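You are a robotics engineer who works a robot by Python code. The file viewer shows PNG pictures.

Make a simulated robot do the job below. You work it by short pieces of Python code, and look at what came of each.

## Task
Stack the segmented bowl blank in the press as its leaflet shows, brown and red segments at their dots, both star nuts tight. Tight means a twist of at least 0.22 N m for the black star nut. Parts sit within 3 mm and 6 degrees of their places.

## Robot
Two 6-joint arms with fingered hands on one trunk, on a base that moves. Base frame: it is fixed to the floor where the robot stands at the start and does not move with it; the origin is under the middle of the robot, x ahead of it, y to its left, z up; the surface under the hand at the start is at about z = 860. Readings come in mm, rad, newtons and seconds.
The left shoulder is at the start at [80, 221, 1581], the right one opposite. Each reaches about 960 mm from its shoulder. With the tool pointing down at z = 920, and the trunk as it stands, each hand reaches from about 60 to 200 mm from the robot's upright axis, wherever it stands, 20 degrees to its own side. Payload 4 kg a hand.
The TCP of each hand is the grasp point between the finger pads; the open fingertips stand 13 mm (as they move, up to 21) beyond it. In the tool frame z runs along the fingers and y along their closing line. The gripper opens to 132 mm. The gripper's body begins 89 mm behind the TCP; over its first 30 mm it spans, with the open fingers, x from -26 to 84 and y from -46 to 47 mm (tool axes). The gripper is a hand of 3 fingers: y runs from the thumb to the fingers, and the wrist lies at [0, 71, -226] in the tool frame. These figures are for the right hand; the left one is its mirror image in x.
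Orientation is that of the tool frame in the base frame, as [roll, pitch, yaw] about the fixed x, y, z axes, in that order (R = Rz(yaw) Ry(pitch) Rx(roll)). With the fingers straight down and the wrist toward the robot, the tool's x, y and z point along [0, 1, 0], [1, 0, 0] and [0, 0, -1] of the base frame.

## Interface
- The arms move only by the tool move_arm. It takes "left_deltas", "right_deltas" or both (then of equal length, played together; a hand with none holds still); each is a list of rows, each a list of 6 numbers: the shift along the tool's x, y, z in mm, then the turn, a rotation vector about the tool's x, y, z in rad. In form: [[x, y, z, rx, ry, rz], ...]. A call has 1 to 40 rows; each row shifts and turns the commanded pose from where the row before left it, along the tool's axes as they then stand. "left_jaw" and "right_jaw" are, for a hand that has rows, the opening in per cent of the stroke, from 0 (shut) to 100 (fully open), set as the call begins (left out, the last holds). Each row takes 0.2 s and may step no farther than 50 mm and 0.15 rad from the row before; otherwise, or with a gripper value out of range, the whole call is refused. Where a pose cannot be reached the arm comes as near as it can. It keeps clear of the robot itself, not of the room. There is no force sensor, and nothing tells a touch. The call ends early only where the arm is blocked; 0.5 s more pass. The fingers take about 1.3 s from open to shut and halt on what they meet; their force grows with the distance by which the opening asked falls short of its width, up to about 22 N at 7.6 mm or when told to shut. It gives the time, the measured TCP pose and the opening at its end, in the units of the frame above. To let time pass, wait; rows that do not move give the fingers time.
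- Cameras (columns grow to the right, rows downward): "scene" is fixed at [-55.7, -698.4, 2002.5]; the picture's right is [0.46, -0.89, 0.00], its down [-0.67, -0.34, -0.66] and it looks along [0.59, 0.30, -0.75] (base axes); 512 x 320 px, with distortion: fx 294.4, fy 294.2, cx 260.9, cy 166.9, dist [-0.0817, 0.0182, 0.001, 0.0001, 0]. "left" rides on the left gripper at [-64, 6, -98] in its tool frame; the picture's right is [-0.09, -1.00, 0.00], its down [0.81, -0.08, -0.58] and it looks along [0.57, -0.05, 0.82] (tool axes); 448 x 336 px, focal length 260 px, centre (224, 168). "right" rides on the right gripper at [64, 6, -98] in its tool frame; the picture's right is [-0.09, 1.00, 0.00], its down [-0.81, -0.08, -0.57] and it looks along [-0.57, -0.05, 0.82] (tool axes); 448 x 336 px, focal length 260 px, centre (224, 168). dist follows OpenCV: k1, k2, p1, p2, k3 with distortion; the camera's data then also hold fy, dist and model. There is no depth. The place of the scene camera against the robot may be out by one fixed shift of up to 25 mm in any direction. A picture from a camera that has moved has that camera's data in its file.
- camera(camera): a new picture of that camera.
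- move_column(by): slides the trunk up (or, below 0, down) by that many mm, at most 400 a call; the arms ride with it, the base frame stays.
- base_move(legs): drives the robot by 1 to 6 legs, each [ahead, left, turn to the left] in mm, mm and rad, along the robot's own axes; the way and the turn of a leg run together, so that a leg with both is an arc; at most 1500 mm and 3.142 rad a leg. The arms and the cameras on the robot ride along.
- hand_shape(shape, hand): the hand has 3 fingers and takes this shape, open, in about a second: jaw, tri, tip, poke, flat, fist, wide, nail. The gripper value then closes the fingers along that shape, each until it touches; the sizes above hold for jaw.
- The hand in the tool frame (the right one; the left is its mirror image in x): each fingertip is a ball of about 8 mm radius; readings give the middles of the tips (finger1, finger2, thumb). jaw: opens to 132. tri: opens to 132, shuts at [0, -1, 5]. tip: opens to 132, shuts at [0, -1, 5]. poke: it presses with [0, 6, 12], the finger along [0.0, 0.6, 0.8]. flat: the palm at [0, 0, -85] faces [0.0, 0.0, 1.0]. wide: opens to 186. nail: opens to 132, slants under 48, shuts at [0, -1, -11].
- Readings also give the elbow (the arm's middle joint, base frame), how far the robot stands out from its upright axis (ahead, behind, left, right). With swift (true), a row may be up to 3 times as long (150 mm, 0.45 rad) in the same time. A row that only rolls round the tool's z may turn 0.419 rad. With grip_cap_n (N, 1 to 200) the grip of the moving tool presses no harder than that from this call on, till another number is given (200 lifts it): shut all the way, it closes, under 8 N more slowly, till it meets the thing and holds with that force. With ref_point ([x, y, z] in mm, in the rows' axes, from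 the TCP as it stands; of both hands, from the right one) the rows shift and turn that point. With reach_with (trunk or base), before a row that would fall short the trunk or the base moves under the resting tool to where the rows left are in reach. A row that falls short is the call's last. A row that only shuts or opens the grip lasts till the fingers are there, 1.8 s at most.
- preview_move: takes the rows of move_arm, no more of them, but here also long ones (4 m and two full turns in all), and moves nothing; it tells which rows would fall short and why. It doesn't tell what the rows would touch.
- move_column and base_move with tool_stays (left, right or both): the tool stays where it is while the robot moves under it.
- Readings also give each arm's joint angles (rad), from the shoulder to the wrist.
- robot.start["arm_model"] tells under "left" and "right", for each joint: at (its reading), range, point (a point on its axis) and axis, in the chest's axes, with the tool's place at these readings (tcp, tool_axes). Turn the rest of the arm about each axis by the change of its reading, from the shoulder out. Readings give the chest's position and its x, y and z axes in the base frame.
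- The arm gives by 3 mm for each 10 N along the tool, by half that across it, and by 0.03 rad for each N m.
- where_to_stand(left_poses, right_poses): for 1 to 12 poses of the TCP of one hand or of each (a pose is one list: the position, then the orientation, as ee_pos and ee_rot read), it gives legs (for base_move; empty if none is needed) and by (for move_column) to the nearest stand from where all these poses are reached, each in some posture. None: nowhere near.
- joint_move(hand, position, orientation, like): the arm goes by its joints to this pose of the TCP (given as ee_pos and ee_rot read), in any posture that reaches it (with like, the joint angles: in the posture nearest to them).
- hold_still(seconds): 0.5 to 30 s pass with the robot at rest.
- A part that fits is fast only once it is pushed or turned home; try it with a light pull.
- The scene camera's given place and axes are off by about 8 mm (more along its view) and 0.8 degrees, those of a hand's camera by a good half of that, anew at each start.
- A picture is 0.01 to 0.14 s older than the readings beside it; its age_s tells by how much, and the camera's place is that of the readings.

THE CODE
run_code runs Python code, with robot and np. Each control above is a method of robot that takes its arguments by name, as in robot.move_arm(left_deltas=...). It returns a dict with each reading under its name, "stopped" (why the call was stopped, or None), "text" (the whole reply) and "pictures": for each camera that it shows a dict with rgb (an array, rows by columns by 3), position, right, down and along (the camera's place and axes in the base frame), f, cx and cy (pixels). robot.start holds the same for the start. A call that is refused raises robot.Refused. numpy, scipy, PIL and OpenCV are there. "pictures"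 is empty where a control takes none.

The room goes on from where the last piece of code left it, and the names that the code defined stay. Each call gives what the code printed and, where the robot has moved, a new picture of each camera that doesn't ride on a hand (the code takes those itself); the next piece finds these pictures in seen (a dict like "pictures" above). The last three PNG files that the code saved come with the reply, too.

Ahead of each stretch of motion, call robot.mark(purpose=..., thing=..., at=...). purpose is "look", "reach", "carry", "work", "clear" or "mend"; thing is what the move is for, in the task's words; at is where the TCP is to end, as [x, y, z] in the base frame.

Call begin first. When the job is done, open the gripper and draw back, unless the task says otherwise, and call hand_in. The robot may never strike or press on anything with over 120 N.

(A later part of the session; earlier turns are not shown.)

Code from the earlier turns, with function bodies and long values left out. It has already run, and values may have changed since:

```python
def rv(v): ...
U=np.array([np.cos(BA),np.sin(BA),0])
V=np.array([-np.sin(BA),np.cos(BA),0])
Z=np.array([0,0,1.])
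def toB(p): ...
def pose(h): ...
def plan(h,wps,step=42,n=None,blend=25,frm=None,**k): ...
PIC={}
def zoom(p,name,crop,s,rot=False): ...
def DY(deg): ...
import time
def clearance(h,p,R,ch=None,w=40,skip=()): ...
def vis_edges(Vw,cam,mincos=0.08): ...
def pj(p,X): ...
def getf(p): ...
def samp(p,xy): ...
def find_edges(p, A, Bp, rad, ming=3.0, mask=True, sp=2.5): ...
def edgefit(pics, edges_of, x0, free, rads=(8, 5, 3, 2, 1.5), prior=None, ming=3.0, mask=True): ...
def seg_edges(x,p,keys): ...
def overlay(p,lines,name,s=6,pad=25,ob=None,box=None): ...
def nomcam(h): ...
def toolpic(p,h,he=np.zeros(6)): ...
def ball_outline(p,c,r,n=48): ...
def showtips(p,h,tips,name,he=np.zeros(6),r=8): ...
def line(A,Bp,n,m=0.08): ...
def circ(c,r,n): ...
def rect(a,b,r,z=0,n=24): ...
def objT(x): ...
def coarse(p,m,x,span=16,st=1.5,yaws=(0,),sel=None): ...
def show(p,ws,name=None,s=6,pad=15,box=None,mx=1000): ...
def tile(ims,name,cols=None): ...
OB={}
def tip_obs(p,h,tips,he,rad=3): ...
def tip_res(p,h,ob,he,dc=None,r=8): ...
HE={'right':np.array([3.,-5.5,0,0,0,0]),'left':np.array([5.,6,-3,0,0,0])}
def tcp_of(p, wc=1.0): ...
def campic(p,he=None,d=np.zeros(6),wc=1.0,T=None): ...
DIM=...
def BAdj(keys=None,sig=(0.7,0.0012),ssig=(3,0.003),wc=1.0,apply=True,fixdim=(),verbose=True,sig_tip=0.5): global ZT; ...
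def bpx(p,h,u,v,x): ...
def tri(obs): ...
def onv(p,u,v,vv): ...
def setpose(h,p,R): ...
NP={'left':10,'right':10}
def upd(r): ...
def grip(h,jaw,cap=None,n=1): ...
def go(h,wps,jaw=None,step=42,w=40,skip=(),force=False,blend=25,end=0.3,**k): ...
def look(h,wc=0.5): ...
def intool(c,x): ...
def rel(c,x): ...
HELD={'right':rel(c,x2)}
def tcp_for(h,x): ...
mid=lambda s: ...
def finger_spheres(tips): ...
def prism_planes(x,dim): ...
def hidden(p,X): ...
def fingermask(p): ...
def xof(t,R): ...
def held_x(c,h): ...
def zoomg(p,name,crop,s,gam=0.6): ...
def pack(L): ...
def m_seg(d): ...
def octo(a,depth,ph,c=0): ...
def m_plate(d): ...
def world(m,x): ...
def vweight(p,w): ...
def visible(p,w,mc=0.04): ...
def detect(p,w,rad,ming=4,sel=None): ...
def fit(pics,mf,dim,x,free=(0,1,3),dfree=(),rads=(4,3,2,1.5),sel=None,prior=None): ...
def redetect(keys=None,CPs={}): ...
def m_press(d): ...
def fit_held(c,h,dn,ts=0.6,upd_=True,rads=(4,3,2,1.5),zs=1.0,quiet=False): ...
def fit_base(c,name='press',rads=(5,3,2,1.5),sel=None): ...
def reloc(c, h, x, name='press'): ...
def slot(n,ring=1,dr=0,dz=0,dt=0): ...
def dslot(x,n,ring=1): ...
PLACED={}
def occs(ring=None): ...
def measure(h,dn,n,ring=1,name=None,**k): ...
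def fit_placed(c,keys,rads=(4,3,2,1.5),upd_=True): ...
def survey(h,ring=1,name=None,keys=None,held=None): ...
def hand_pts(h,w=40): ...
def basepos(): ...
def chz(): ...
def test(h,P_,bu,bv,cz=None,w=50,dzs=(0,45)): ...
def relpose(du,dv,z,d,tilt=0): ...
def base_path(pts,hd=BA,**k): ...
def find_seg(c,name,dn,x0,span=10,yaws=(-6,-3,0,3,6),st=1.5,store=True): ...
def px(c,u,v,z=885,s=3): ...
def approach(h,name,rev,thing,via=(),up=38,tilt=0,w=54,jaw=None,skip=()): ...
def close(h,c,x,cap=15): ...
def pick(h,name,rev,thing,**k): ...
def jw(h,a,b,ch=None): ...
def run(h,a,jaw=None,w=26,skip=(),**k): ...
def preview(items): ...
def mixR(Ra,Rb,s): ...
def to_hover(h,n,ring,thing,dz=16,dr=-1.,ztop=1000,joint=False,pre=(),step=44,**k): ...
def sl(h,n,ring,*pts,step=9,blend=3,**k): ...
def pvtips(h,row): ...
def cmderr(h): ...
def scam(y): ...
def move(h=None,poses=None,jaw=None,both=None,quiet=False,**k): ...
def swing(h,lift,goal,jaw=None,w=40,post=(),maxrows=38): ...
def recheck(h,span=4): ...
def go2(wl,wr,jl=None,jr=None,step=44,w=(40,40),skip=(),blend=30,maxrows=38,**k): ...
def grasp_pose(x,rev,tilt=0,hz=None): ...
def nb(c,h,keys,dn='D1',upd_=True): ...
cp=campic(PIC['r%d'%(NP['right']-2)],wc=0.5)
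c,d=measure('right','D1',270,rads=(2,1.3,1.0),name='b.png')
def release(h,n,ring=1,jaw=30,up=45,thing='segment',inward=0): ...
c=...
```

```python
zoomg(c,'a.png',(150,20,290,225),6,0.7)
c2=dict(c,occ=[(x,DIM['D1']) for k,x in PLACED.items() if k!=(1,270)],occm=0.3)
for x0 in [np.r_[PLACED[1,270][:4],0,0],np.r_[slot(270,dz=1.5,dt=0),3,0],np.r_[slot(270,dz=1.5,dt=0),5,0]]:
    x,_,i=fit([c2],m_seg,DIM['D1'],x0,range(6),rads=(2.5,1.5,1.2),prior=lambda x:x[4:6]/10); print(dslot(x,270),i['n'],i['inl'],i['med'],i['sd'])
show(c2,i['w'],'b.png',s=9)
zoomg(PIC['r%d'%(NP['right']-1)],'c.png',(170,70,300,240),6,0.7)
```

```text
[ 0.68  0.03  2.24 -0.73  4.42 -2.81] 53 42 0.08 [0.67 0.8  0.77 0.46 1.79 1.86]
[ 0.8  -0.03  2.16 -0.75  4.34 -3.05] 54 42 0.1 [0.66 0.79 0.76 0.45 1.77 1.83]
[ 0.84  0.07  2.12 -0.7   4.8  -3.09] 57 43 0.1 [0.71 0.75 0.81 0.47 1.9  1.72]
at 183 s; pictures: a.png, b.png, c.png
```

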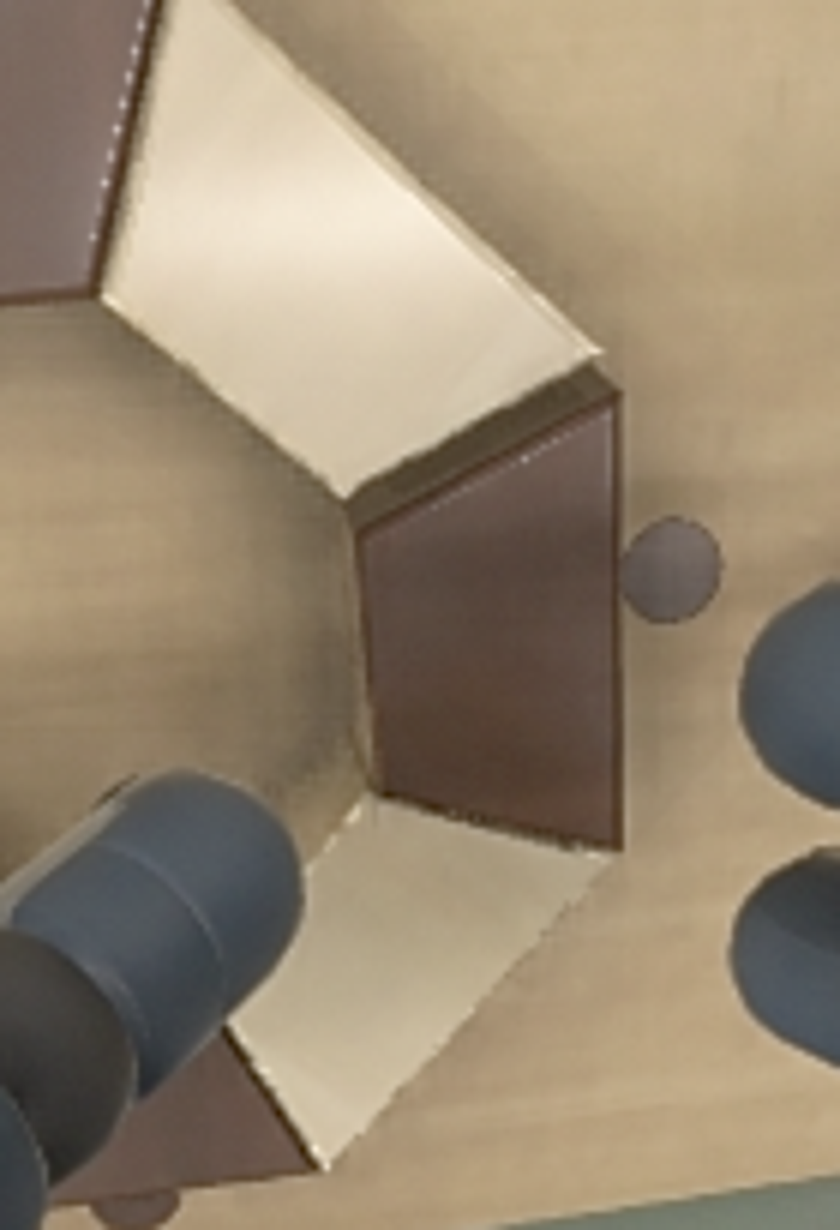

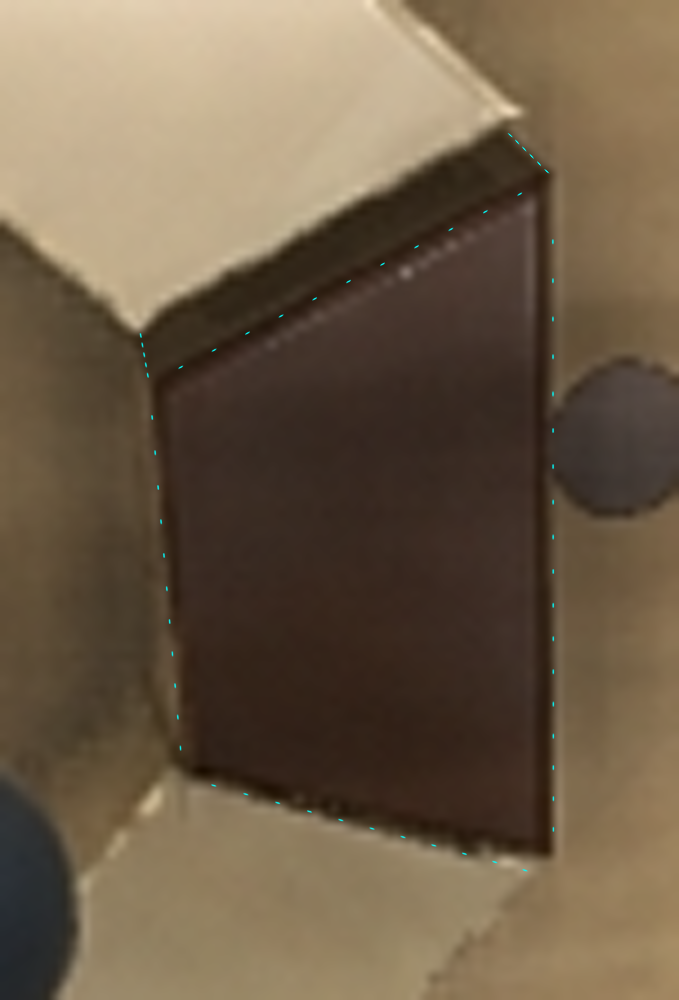

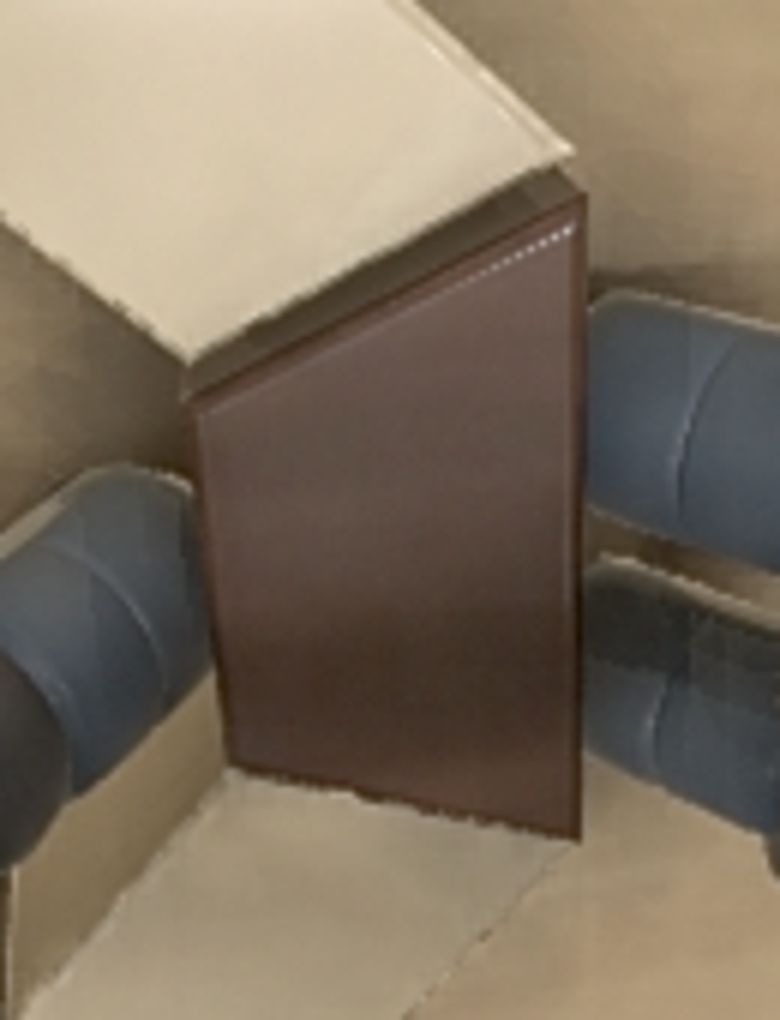

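```python
XT=x.copy(); HELD['right']=(np.array([0.5,-3.4,19.3]),(DY(-90)@rv([np.radians(-10.5),0,0])@rv([0,np.radians(8),0])).T@objT([0,0,0,-90])[1])
g=tcp_for('right',slot(270,dr=-0.7,dz=2,dt=-0.6))
robot.mark(purpose='mend',thing='brown segment',at=g[0].tolist())
def where(h,ring=1):
    c=look(h); c['occ']=occs(); nm='press' if ring==1 else 'plate2'; xp,ip=fit_base(c,nm); return reloc(c,h,xp,nm)
go('right',[(g[0]+44*Z,g[1]),(g[0]+22*Z,g[1])],w=33,step=16,blend=5,force=True)
c=where('right'); print(toB(c['T'][0]-g[0]))
go('right',[(g[0]+18*Z,g[1]),g],w=33,step=10,blend=4,force=True)
c=where('right'); print(toB(c['T'][0]-g[0])); zoomg(c,'a.png',(100,30,348,260),4.5,0.8)
```

```text
right rows 5 dq 0.04 margin 0.73 clear 6 ('rodR', 5, 4) q [-0.4, 0.02, 1.49, 0.46, -1.22, 1.81]
right t 184.6 atB [767.7  -24.52 917.9 ] err [ 0.98  3.33 -0.33] 0.006 w 33.9
press off [ 0.71  1.2  -0.35 -0.02 -0.    0.04] 92 82 0.19 sd [0.1  0.1  0.11]
[ 0.38  1.81 22.01]
right rows 5 dq 0.02 margin 0.79 clear 3 ('rodR', 7, 3) q [-0.4, 0.03, 1.41, 0.47, -1.16, 1.78]
right t 185.9 atB [767.55 -26.6  897.7 ] err [0.82 1.24 1.47] 0.005 w 33.9
press off [ 0.73  1.    0.6  -0.02 -0.01 -0.  ] 35 30 0.14 sd [0.23 0.12 0.12]
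[ 0.24 -0.14  0.44]
at 186 s; pictures: scene, a.png
```

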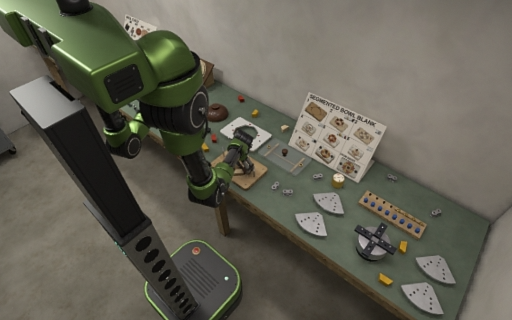

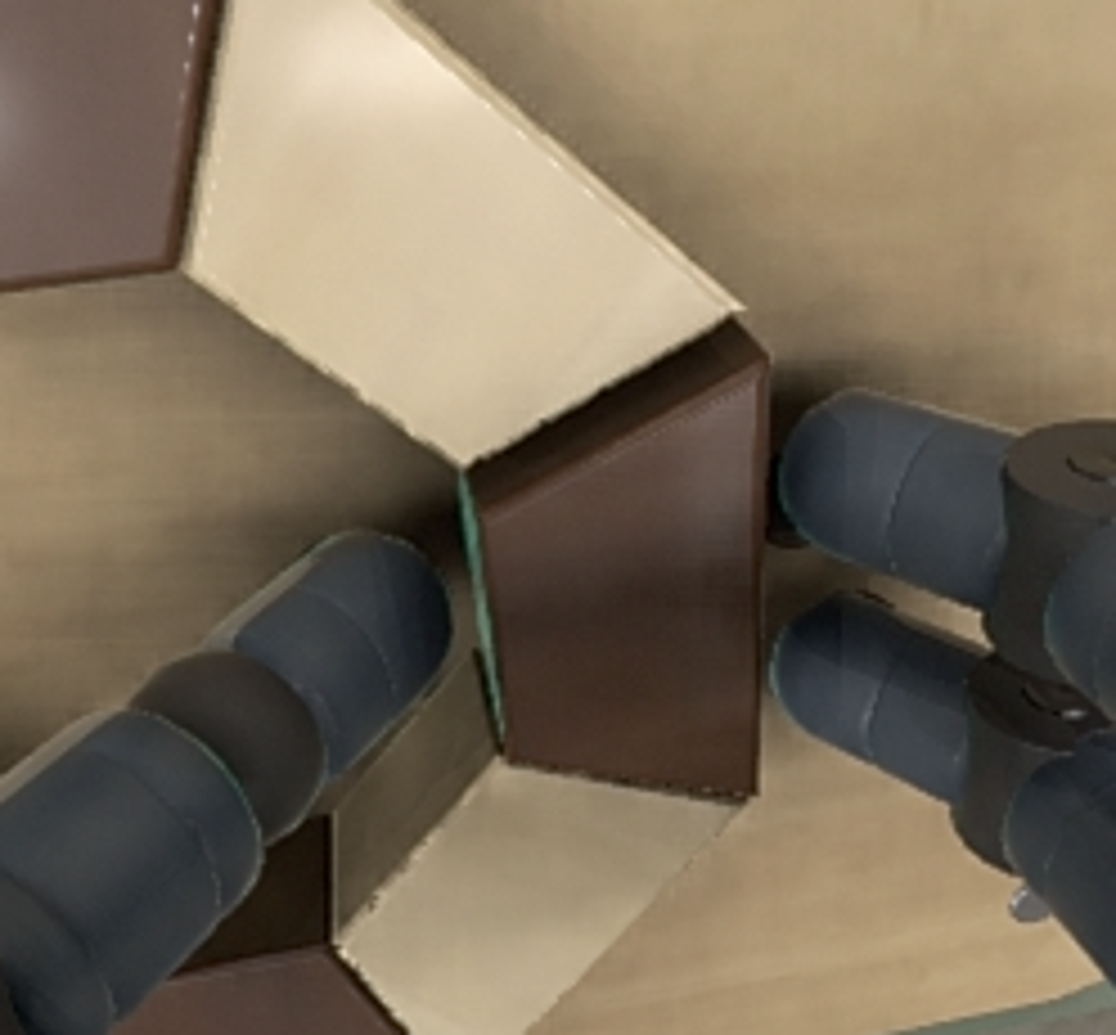

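```python
OTH=[(x,DIM['D1']) for k,x in PLACED.items() if k!=(1,270)]
def freefit(c,x0,dn='D1',occ=None,rads=(3,2,1.5,1.2),ts=6):
    c2=dict(c,occ=occ or [],occm=0.3); x0=np.array(x0,float)
    x,_,i=fit([c2],m_seg,DIM[dn],x0,range(6),rads=rads,prior=lambda x:(x[4:6]-x0[4:6])/ts); return x,i,c2
x,i,c2=freefit(c,XT,occ=OTH); print('before',dslot(x,270),i['n'],i['inl'],i['med'],i['sd']); XT=x
grip('right',0,cap=8)
c=where('right'); x,i,c2=freefit(c,XT,occ=OTH,rads=(4,3,2,1.5,1.2)); print('after',dslot(x,270),i['n'],i['inl'],i['med'],i['sd'])
zoomg(c,'a.png',(100,30,348,260),4.5,0.8); show(c2,i['w'],'b.png',s=6)
```

```text
before [ 0.25  0.39  2.19 -0.78  4.67 -1.62] 56 44 0.19 [0.44 0.47 0.47 0.32 0.87 1.22]
grip right t 187.2 w 24.2 [[11.6, 19.1, 5.1], [-12.4, 18.4, 5.3], [-0.2, -19.9, 3.4]] [767.45 -26.62 897.5 ]
press off [ 0.73  0.89  0.82 -0.01 -0.01 -0.  ] 41 35 0.06 sd [0.21 0.12 0.11]
after [-0.23  0.42  2.34 -1.08  4.24 -2.09] 55 48 0.2 [0.57 0.48 0.6  0.37 1.01 1.29]
at 187 s; pictures: scene, a.png, b.png
```

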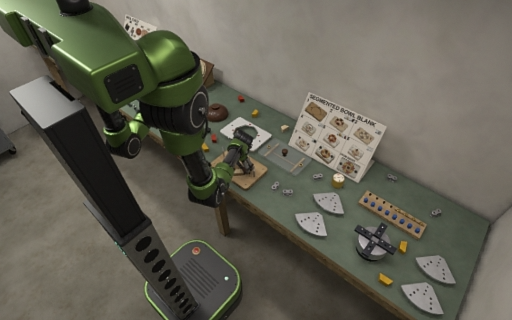

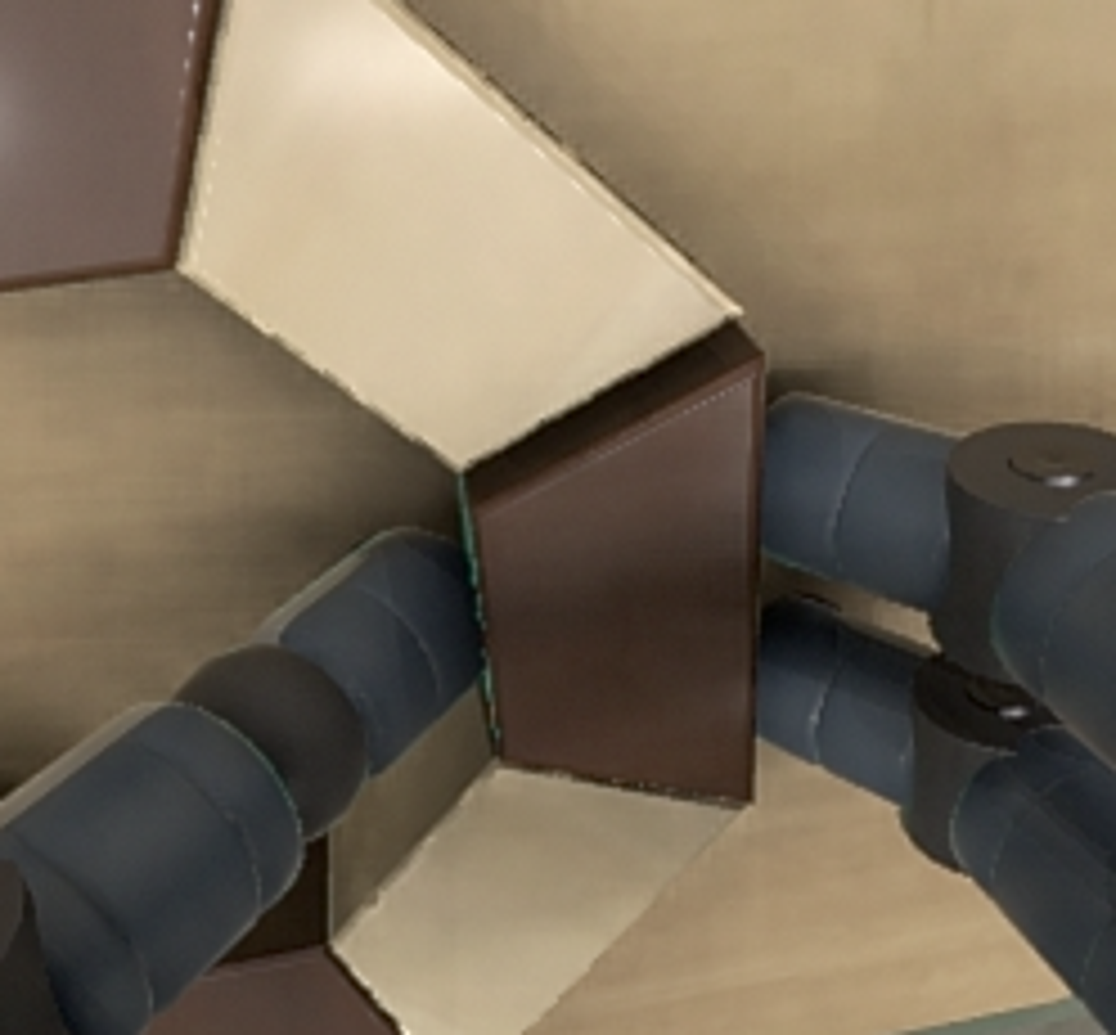

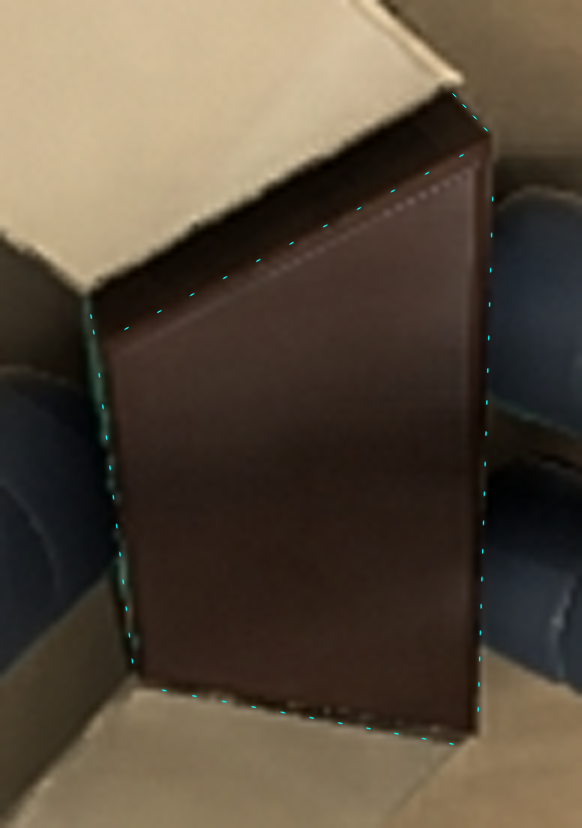

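```python
x[4:6]=[4.4,-1.9]; HELD['right']=rel(c,x); OLD=PLACED.pop((1,270))
sl('right',270,1,(-0.7,5,-0.5),(-0.8,2.2,-0.6),step=6,force=True)
c,d=measure('right','D1',270,rads=(2,1.3,1.0),ts=1.5); zoomg(c,'a.png',(100,30,348,260),4.5,0.8)
```

```text
right rows 8 dq 0.02 margin 0.76 clear 3 ('rodR', 7, 6) q [-0.37, 0.07, 1.37, 0.54, -1.24, 1.75]
right t 189.1 atB [767.83 -26.03 897.9 ] err [0.54 2.   1.53] 0.005 w 24.2
held [770.22 -25.51 877.5  -89.82   0.96   0.45] in tool [ 1.75 -3.06 19.97] change [ 0.37  0.04 -0.78  0.33  0.97  0.36] 50 45 0.22
press off [-0.11  1.7   0.62  0.01  0.    0.01] 36 31 0.15 sd [0.25 0.12 0.1 ]
>> dr dt dz dyaw tilt [-1.46 -0.18  2.    0.13  0.97  0.45]
at 189 s; pictures: scene, a.png
```

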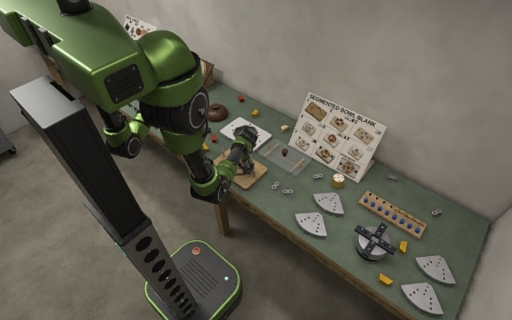

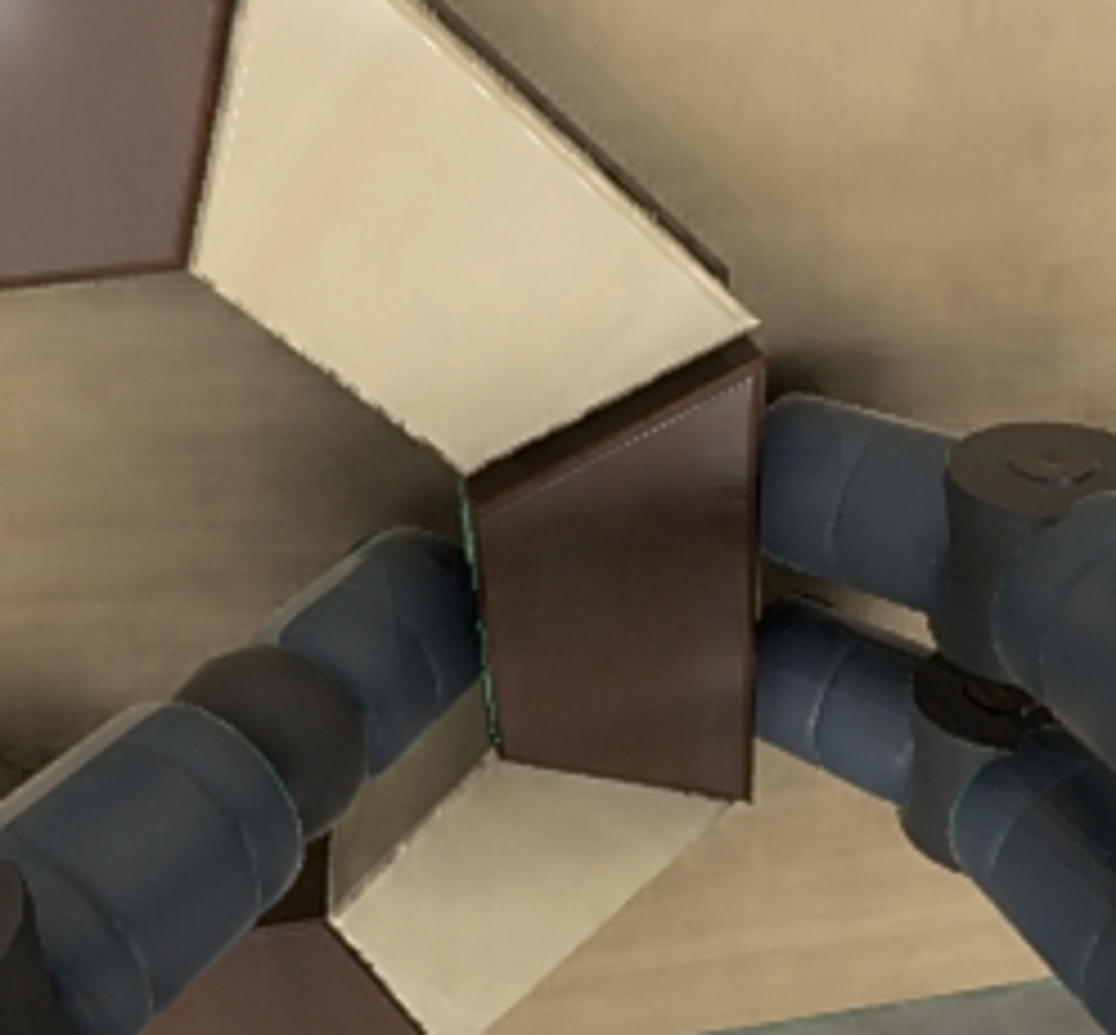

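```python
sl('right',270,1,(-0.6,0.5,-0.1),(0.6,-0.7,0.0),step=4,blend=2,force=True)
c,d=measure('right','D1',270,rads=(2,1.3,1.0),ts=1.0); zoomg(c,'b.png',(100,30,348,260),4.5,0.8)
if abs(d[2])<1.3:
    release('right',270,jaw=25,thing='brown segment',inward=10,up=62); c=survey('right',name='a.png')
```

```text
right rows 4 dq 0.01 margin 0.76 clear 2 ('rodR', 7, 3) q [-0.36, 0.09, 1.35, 0.53, -1.25, 1.76]
right t 190.2 atB [767.99 -27.63 893.8 ] err [ 0.12  1.69 -0.5 ] 0.006 w 24.2
held [770.47 -27.46 874.01 -89.97  -0.05   0.31] in tool [ 1.87 -3.14 19.64] change [ 0.11  0.14  0.32 -0.12 -0.02  0.07] 48 44 0.19
press off [-0.26  0.95 -0.22 -0.01  0.01 -0.  ] 31 25 0.14 sd [0.32 0.13 0.11]
>> dr dt dz dyaw tilt [-0.27  0.23 -0.65 -0.   -0.05  0.3 ]
right t 193.0 atB [767.98 -17.9  955.3 ] err [-0.02  0.78 -0.73] 0.002 w 32.4
press off [ 0.58  1.14 -0.03 -0.09 -0.    0.05] 115 97 0.24 sd [0.1  0.09 0.14]
  placed (1, 0) [ 0.33  0.04  0.78 -0.5   0.05  0.03] 43 29 0.34 sd [0.16 0.18 0.44]
  placed (1, 225) [-1.12 -1.12 -0.06 -0.39 -0.02  0.  ] 54 49 0.17 sd [0.39 0.15 0.39]
  placed (1, 135) [-0.37 -0.59 -0.16 -0.23  0.02 -0.02] 70 46 0.34 sd [0.25 0.2  0.57]
  placed (1, 315) [-0.35  0.71 -0.35 -0.21  0.01 -0.02] 51 49 0.14 sd [0.17 0.17 0.3 ]
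  placed (1, 180) [-0.5  -0.89 -0.06  0.42  0.01 -0.  ] 17 17 0.2 sd [0.4  0.4  1.04]
  placed (1, 270) [-0.11 -1.84 -0.22  0.22  0.01 -0.13] 64 53 0.16 sd [0.3  0.12 0.36]
at 193 s; pictures: scene, b.png, a.png
```

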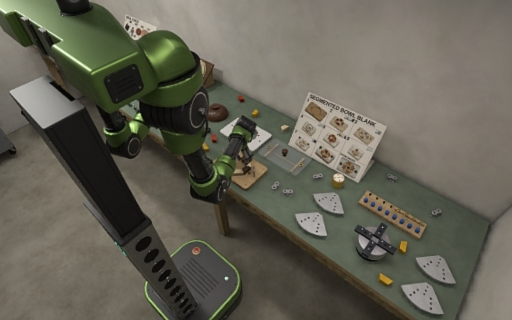

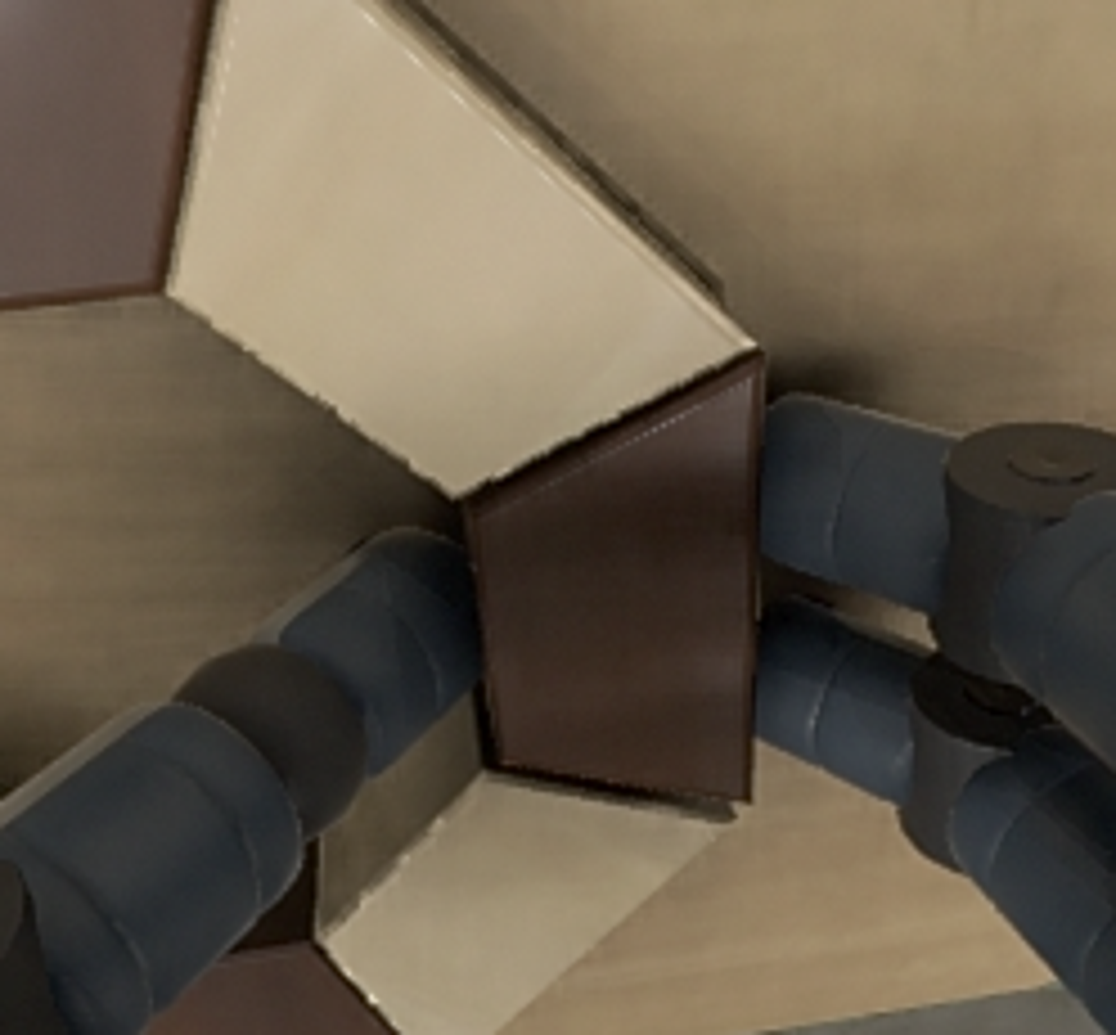

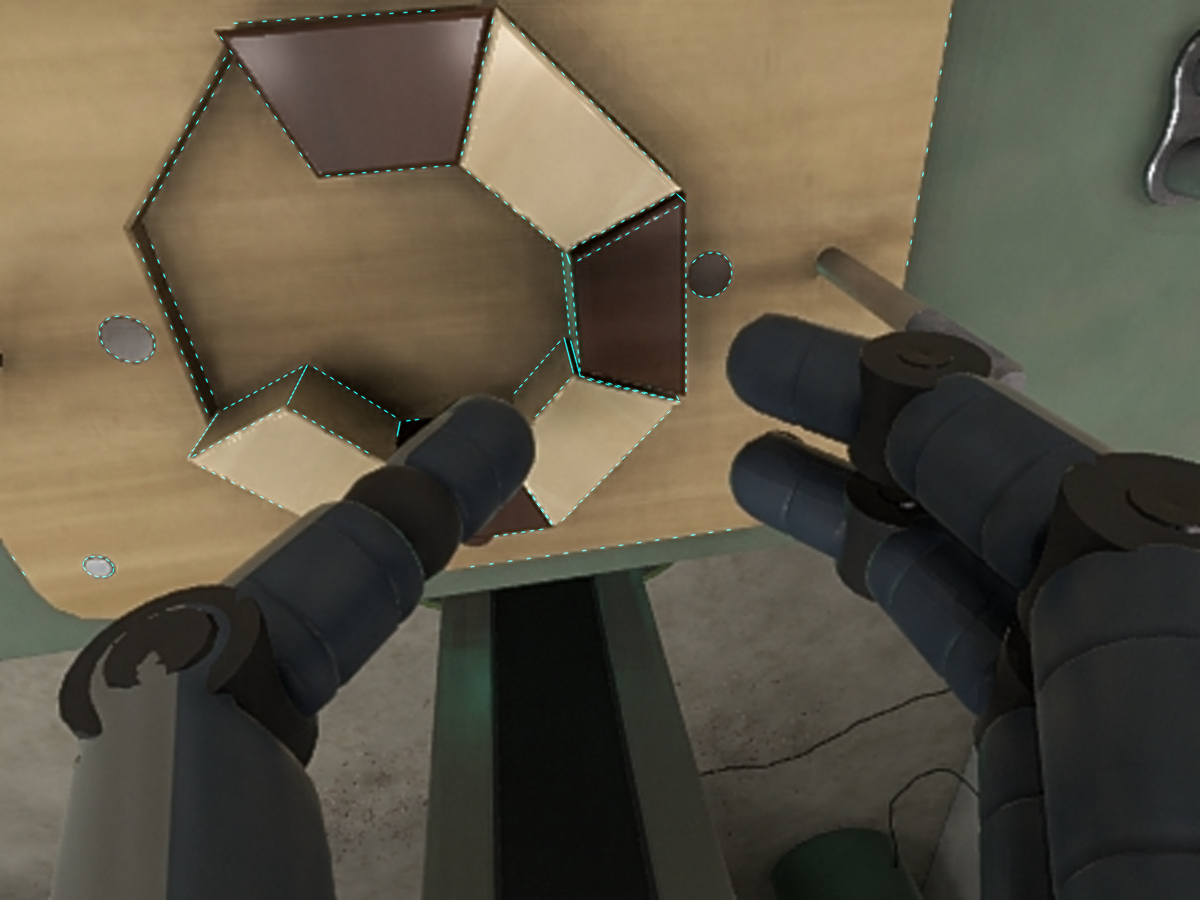

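```python
PLACED[1,270]=slot(270,dr=-0.2,dt=0.1); PLACED[1,0]=slot(0,dr=-0.1,dt=-0.5)
c=look('left'); fit_held(c,'left','D1',rads=(6,4,3,2,1.5),ts=0.4); show(c,world(m_seg(DIM['D1']),held_x(c,'left')),'b.png',s=5)
p0,R0=pose('right'); p1,R1=pose('left'); hv=tcp_for('left',slot(90,dz=72,dr=-1,dt=-2)); RC=relpose(450,-300,1020,-100,-11)
robot.mark(purpose='carry',thing='brown segment',at=tcp_for('left',slot(90))[0].tolist())
go2([(p1+(hv[0]+40*Z-p1)*0.2,mixR(R1,hv[1],0.3)),(hv[0]+40*Z,hv[1]),hv],[(p0+55*Z,R0),RC],jr=40,w=(26,50))
c,d=measure('left','D1',90,name='a.png',ts=0.4); print('cmd-true',toB(cmderr('left'))); nb(c,'left',[(1,135),(1,0),(1,315),(1,270),(1,180)]);
for dr,dz in[(0,0),(1,9),(1,30)]: print(dr,dz,clearance('left',*tcp_for('left',slot(90,dz=dz,dr=dr)),w=23,skip=('table',)))
```

```text
held [ 687.65  330.45 1021.16  109.88    0.02   -0.25] in tool [ 3.19 -3.64 20.05] change [ 0.35 -0.6   0.75 -0.05  0.06 -0.19] 70 46 0.28
left rows 10 dq 0.12 margin 0.16 clear 24 ('rodL', 1, 9) q [-0.34, 0.1, 1.55, 0.48, -1.47, 1.91]
right rows 10 dq 0.10 margin 0.17 clear 24 ('rodR', 11, 0) q [0.27, 0.02, 1.8, 0.53, -1.83, 1.61]
hands apart 167 step 44
left t 196.6 atB [775.79  66.08 967.3 ] err [0.15 0.95 0.03] 0.004 w 23.7
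right t 196.6 atB [ 757.06 -283.77 1021.8 ] err [1.52 2.37 1.8 ] 0.004 w 52.1
held [772.51  67.01 946.66  90.33   0.07  -0.37] in tool [ 3.05 -3.72 20.3 ] change [ 0.14 -0.03 -0.26  0.41  0.07 -0.22] 72 46 0.35
press off [ 1.05  0.35  0.36 -0.01 -0.02  0.01] 55 29 0.47 sd [0.24 0.13 0.25]
>> dr dt dz dyaw tilt [ 0.39 -1.   71.42  0.3   0.05 -0.38]
cmd-true [ 0.96 -2.95  0.13]
  placed (1, 135) [-0.61 -1.05 -0.01 -1.15  0.   -0.  ] 6 6 0.05 sd [0.57 0.7  2.  ]
  placed (1, 0) [-0.34  0.14  0.25 -0.27  0.13  0.09] 67 44 0.27 sd [0.17 0.16 0.5 ]
  placed (1, 315) [-0.63  0.44 -0.36 -0.38  0.04 -0.14] 66 55 0.21 sd [0.18 0.27 0.27]
  placed (1, 270) [-0.26 -2.21 -0.12 -0.71 -0.03 -0.08] 72 43 0.36 sd [0.29 0.25 0.48]
  placed (1, 180) [-0.36 -1.07 -0.01 -2.04  0.   -0.  ] 8 8 0.07 sd [1.17 1.15 3.86]
0 0 (np.float64(4.939445568910784), 'rodL', 7)
1 9 (np.float64(4.083489044246463), 'rodL', 7)
1 30 (np.float64(8.40891929742672), 'rodL', 5)
at 197 s; pictures: scene, b.png, a.png
```

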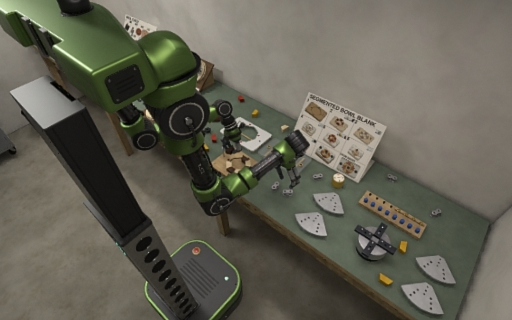

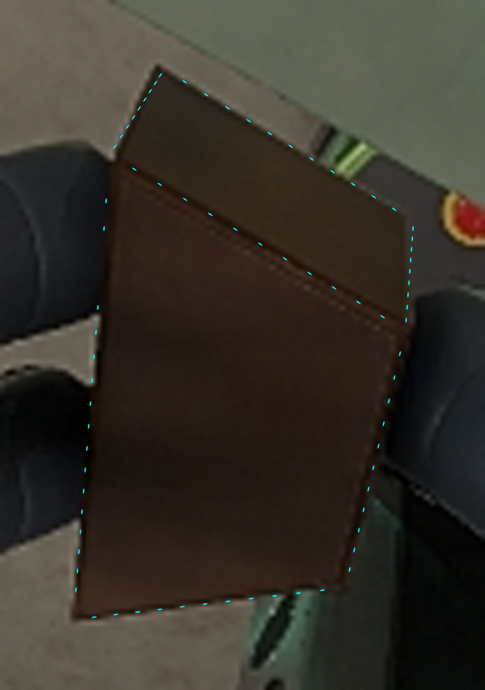

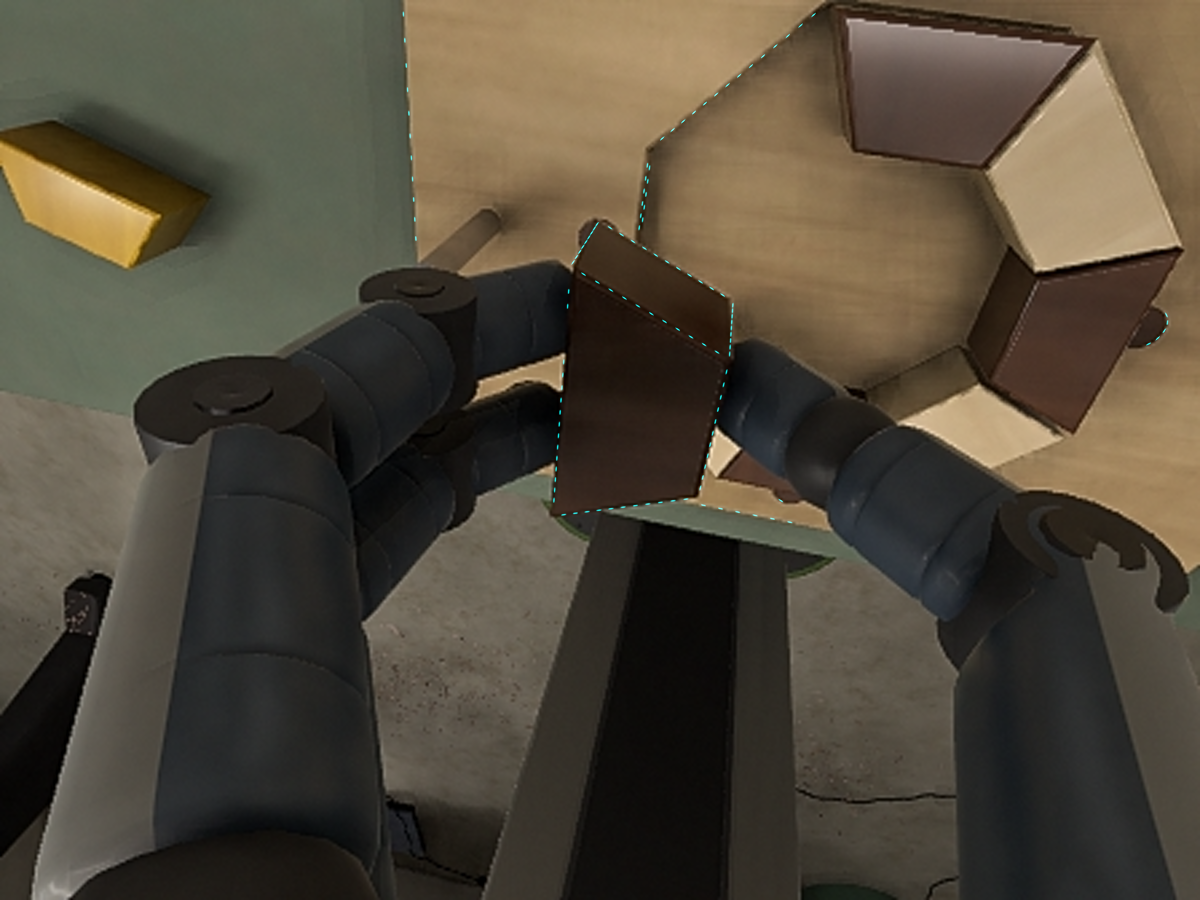

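```python
PLACED[1,270]=slot(270,dr=-0.2,dt=0.0)
x,i=find_seg(c,'y4','D2',[*px(c,80,190,885,1200/448)[:2],860,-15],8,range(-20,21,5))
OLDHE={h:HE[h].copy() for h in HE}
keys=[k for k in OB if len(OB[k][0])>25]; print(len(keys))
t0=time.time(); CP=BAdj(keys,wc=0.5,sig=(0.6,0.001)); print(time.time()-t0)
```

```text
y4 [754.33 252.25 860.08 -17.72] 95 81 0.13 sd [0.24 0.52 0.55 0.36]
77
cost 606.6 ZT [859.65] [0.32]
right [ 1.78 -5.35  4.81  0.25  0.26 -0.21] sd [0.15 0.14 0.25 0.14 0.13 0.2 ]
left [ 4.42  7.12 -4.75 -0.08  1.13 -1.5 ] sd [0.18 0.19 0.26 0.19 0.17 0.2 ]
stand 0 [ 0.42  0.32 -0.45] [0.45 0.46 0.27]
stand 1 [0. 0. 0.] [0.01 0.01 0.01]
b1 [ 693.68 -202.27  859.66  -15.75] [0.25 0.33 0.32 0.23]
b1b [ 690.52 -252.62  859.66  -20.17] [0.28 0.38 0.32 0.17]
b2 [ 909.95 -576.76  859.65 -111.04] [0.4  0.37 0.32 0.22]
b3 [1202.42 -681.12  859.65  -86.65] [0.35 0.33 0.32 0.18]
b4 [814.78 485.13 859.65  85.34] [0.28 0.29 0.32 0.22]
p1 [1084.09  585.13  859.66  -86.4 ] [0.33 0.35 0.32 0.22]
p2 [1196.22  489.82  859.65   -4.15] [0.34 0.32 0.32 0.21]
p3 [1154.36   24.45  859.65  -99.65] [0.83 0.47 0.32 1.  ]
p4 [1073.01 1089.75  859.66   33.  ] [0.4  0.39 0.32 0.17]
plate [970.78 154.66 889.11  -0.01] [0.24 0.23 0.33 0.06]
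press [770.63  19.71 881.06  -0.01] [0.11 0.12 0.28 0.04]
r1 [835.79 270.69 859.66 -35.46] [0.23 0.28 0.32 0.48]
r2 [1203.8   410.1   859.65  -21.82] [0.55 0.4  0.32 1.09]
r3 [ 871.83 1009.96  859.65  -10.97] [0.52 0.52 0.32 0.25]
r4 [ 958.52 1058.99  859.65  -89.83] [0.43 0.44 0.32 0.43]
y1 [ 881.49 -794.86  859.65  -76.26] [0.66 0.71 0.32 0.5 ]
y2 [ 705.56 -797.48  859.65   -0.19] [0.88 0.75 0.32 0.97]
y3 [1149.32  239.    859.65  106.97] [0.44 0.32 0.32 0.49]
y4 [754.13 253.44 859.66 -17.74] [0.38 0.41 0.32 0.36]
D1 [49.18 25.93 25.5 ]
D2 [53.85 23.54 26.07]
plate [ 66.69   8.63  75.33   5.3  103.25   4.22  83.18 125.07   0.37]
press [ 60.46   6.68  70.99   5.92  65.1  104.98   3.84  85.04 125.05   0.47]
16.104619026184082
at 197 s; pictures: none, as the robot has not moved
```

```python
for k in PLACED: PLACED[k]=np.r_[PLACED[k][:2]+[0.15,0.92],slot(0)[2],PLACED[k][3]]
for n in ['l%d'%(NP['left']-1),'l%d'%NP['left']]:
    cp=campic(PIC[n],wc=0.5); x,i=fit_held(cp,'left','D1',rads=(4,3,2,1.5),ts=4,zs=2); print(i['sd'])
c,d=measure('left','D1',90,ts=1,rads=(2,1.5)); show(dict(c,occ=[]),world(m_seg(DIM['D1']),held_x(c,'left')),'b.png',s=6)
sl('left',90,1,(-0.5,62,-2.5),(-0.5,29,-2.5),step=20,blend=5)
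c,d=measure('left','D1',90,name='a.png',ts=0.6,rads=(2,1.5)); print('cmd-true',toB(cmderr('left'))); nb(c,'left',[(1,135)]);
```

```text
held [ 687.87  332.07 1022.51  108.75   -0.13   -4.18] in tool [ 2.43 -1.97 18.99] change [ 0.08  1.59  1.62 -1.54 -0.22 -3.72] 78 65 0.2
[0.19 0.23 0.3  0.33 0.61 0.57]
held [773.35  68.26 948.26  89.24  -0.42  -3.57] in tool [ 2.21 -2.19 18.96] change [ 0.22 -0.22 -0.01  0.46 -0.27  0.52] 75 63 0.17
[0.23 0.2  0.3  0.29 0.68 0.57]
held [773.35  68.26 948.26  89.23  -0.42  -3.56] in tool [ 2.22 -2.18 18.96] change [-0.    0.   -0.   -0.01  0.01  0.01] 74 62 0.16
press off [ 0.75 -0.22  0.69 -0.02 -0.02  0.01] 51 30 0.32 sd [0.21 0.14 0.25]
>> dr dt dz dyaw tilt [ 1.26 -1.93 73.2  -0.74 -0.42 -3.58]
left rows 5 dq 0.05 margin 0.54 clear 5 ('rodL', 5, 4) q [-0.3, 0.1, 1.42, 0.56, -1.36, 1.81]
left t 198.1 atB [776.63  64.11 924.8 ] err [ 1.11 -2.4   2.35] 0.002 w 22.6
held [774.42  65.6  905.28  90.16   0.25  -0.09] in tool [ 2.35 -1.68 19.24] change [-0.15  0.53 -0.21  0.14  0.28  0.05] 79 65 0.24
press off [ 0.05  0.27  0.77 -0.01 -0.01  0.02] 47 37 0.19 sd [0.58 0.37 0.6 ]
>> dr dt dz dyaw tilt [-1.88 -3.72 30.14  0.18  0.24 -0.11]
cmd-true [-0.98 -1.7  -0.58]
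  placed (1, 135) [-0.37 -1.17  0.01 -0.21  0.01  0.  ] 32 27 0.11 sd [0.49 0.21 0.79]
at 198 s; pictures: scene, b.png, a.png
```

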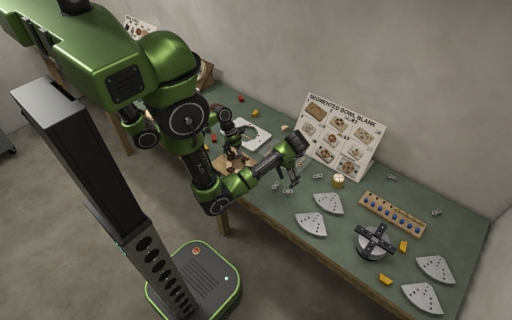

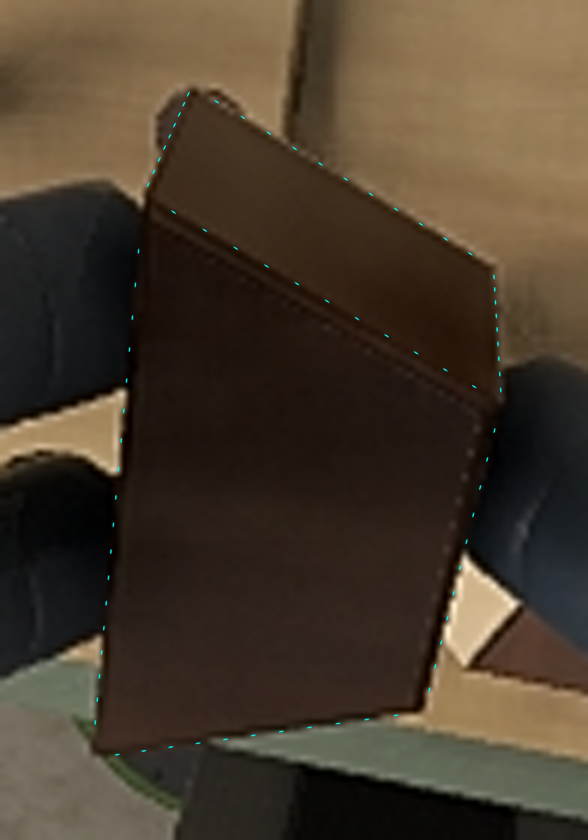

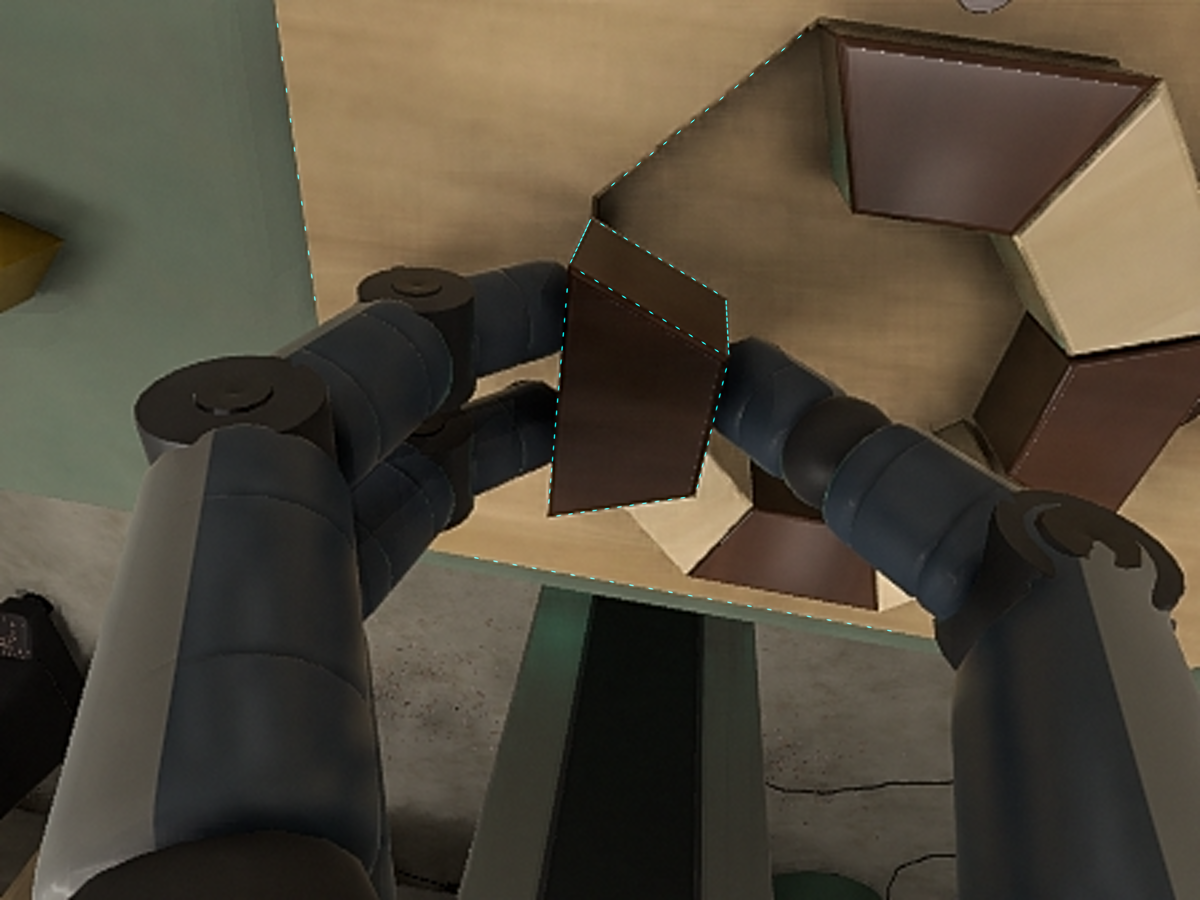

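```python
sl('left',90,1,(-4.5,27,-3.9),(-4.5,1.5,-3.9),step=10)
c,d=measure('left','D1',90,name='a.png',ts=0.6,rads=(2,1.5)); nb(c,'left',[(1,135),(1,0),(1,180)],upd_=False);
```

```text
left rows 5 dq 0.03 margin 0.66 clear 5 ('rodL', 7, 2) q [-0.31, 0.12, 1.31, 0.57, -1.28, 1.77]
left t 199.6 atB [776.87  62.12 893.2 ] err [-0.1   0.16 -1.98] 0.006 w 22.6
held [774.64  61.99 874.77  91.47   0.03   0.82] in tool [ 2.1  -2.02 18.24] change [ 0.26 -0.45  0.96  1.31 -0.03  0.56] 77 52 0.31
press off [1.21 0.45 0.61 0.   0.   0.01] 36 31 0.16 sd [0.09 0.2  0.27]
>> dr dt dz dyaw tilt [-5.67 -2.8  -0.23  1.49  0.03  0.82]
  placed (1, 135) [ 0.21 -1.11 -0.52 -0.43 -0.05  0.01] 61 50 0.11 sd [0.47 0.13 0.42]
  placed (1, 0) [-0.19  1.22  0.62 -0.04 -0.04 -0.37] 86 58 0.32 sd [0.05 0.14 0.19]
  placed (1, 180) [-0.26 -2.   -0.58 -0.48 -0.01  0.03] 56 47 0.19 sd [0.46 0.28 0.52]
at 200 s; pictures: scene, a.png
```

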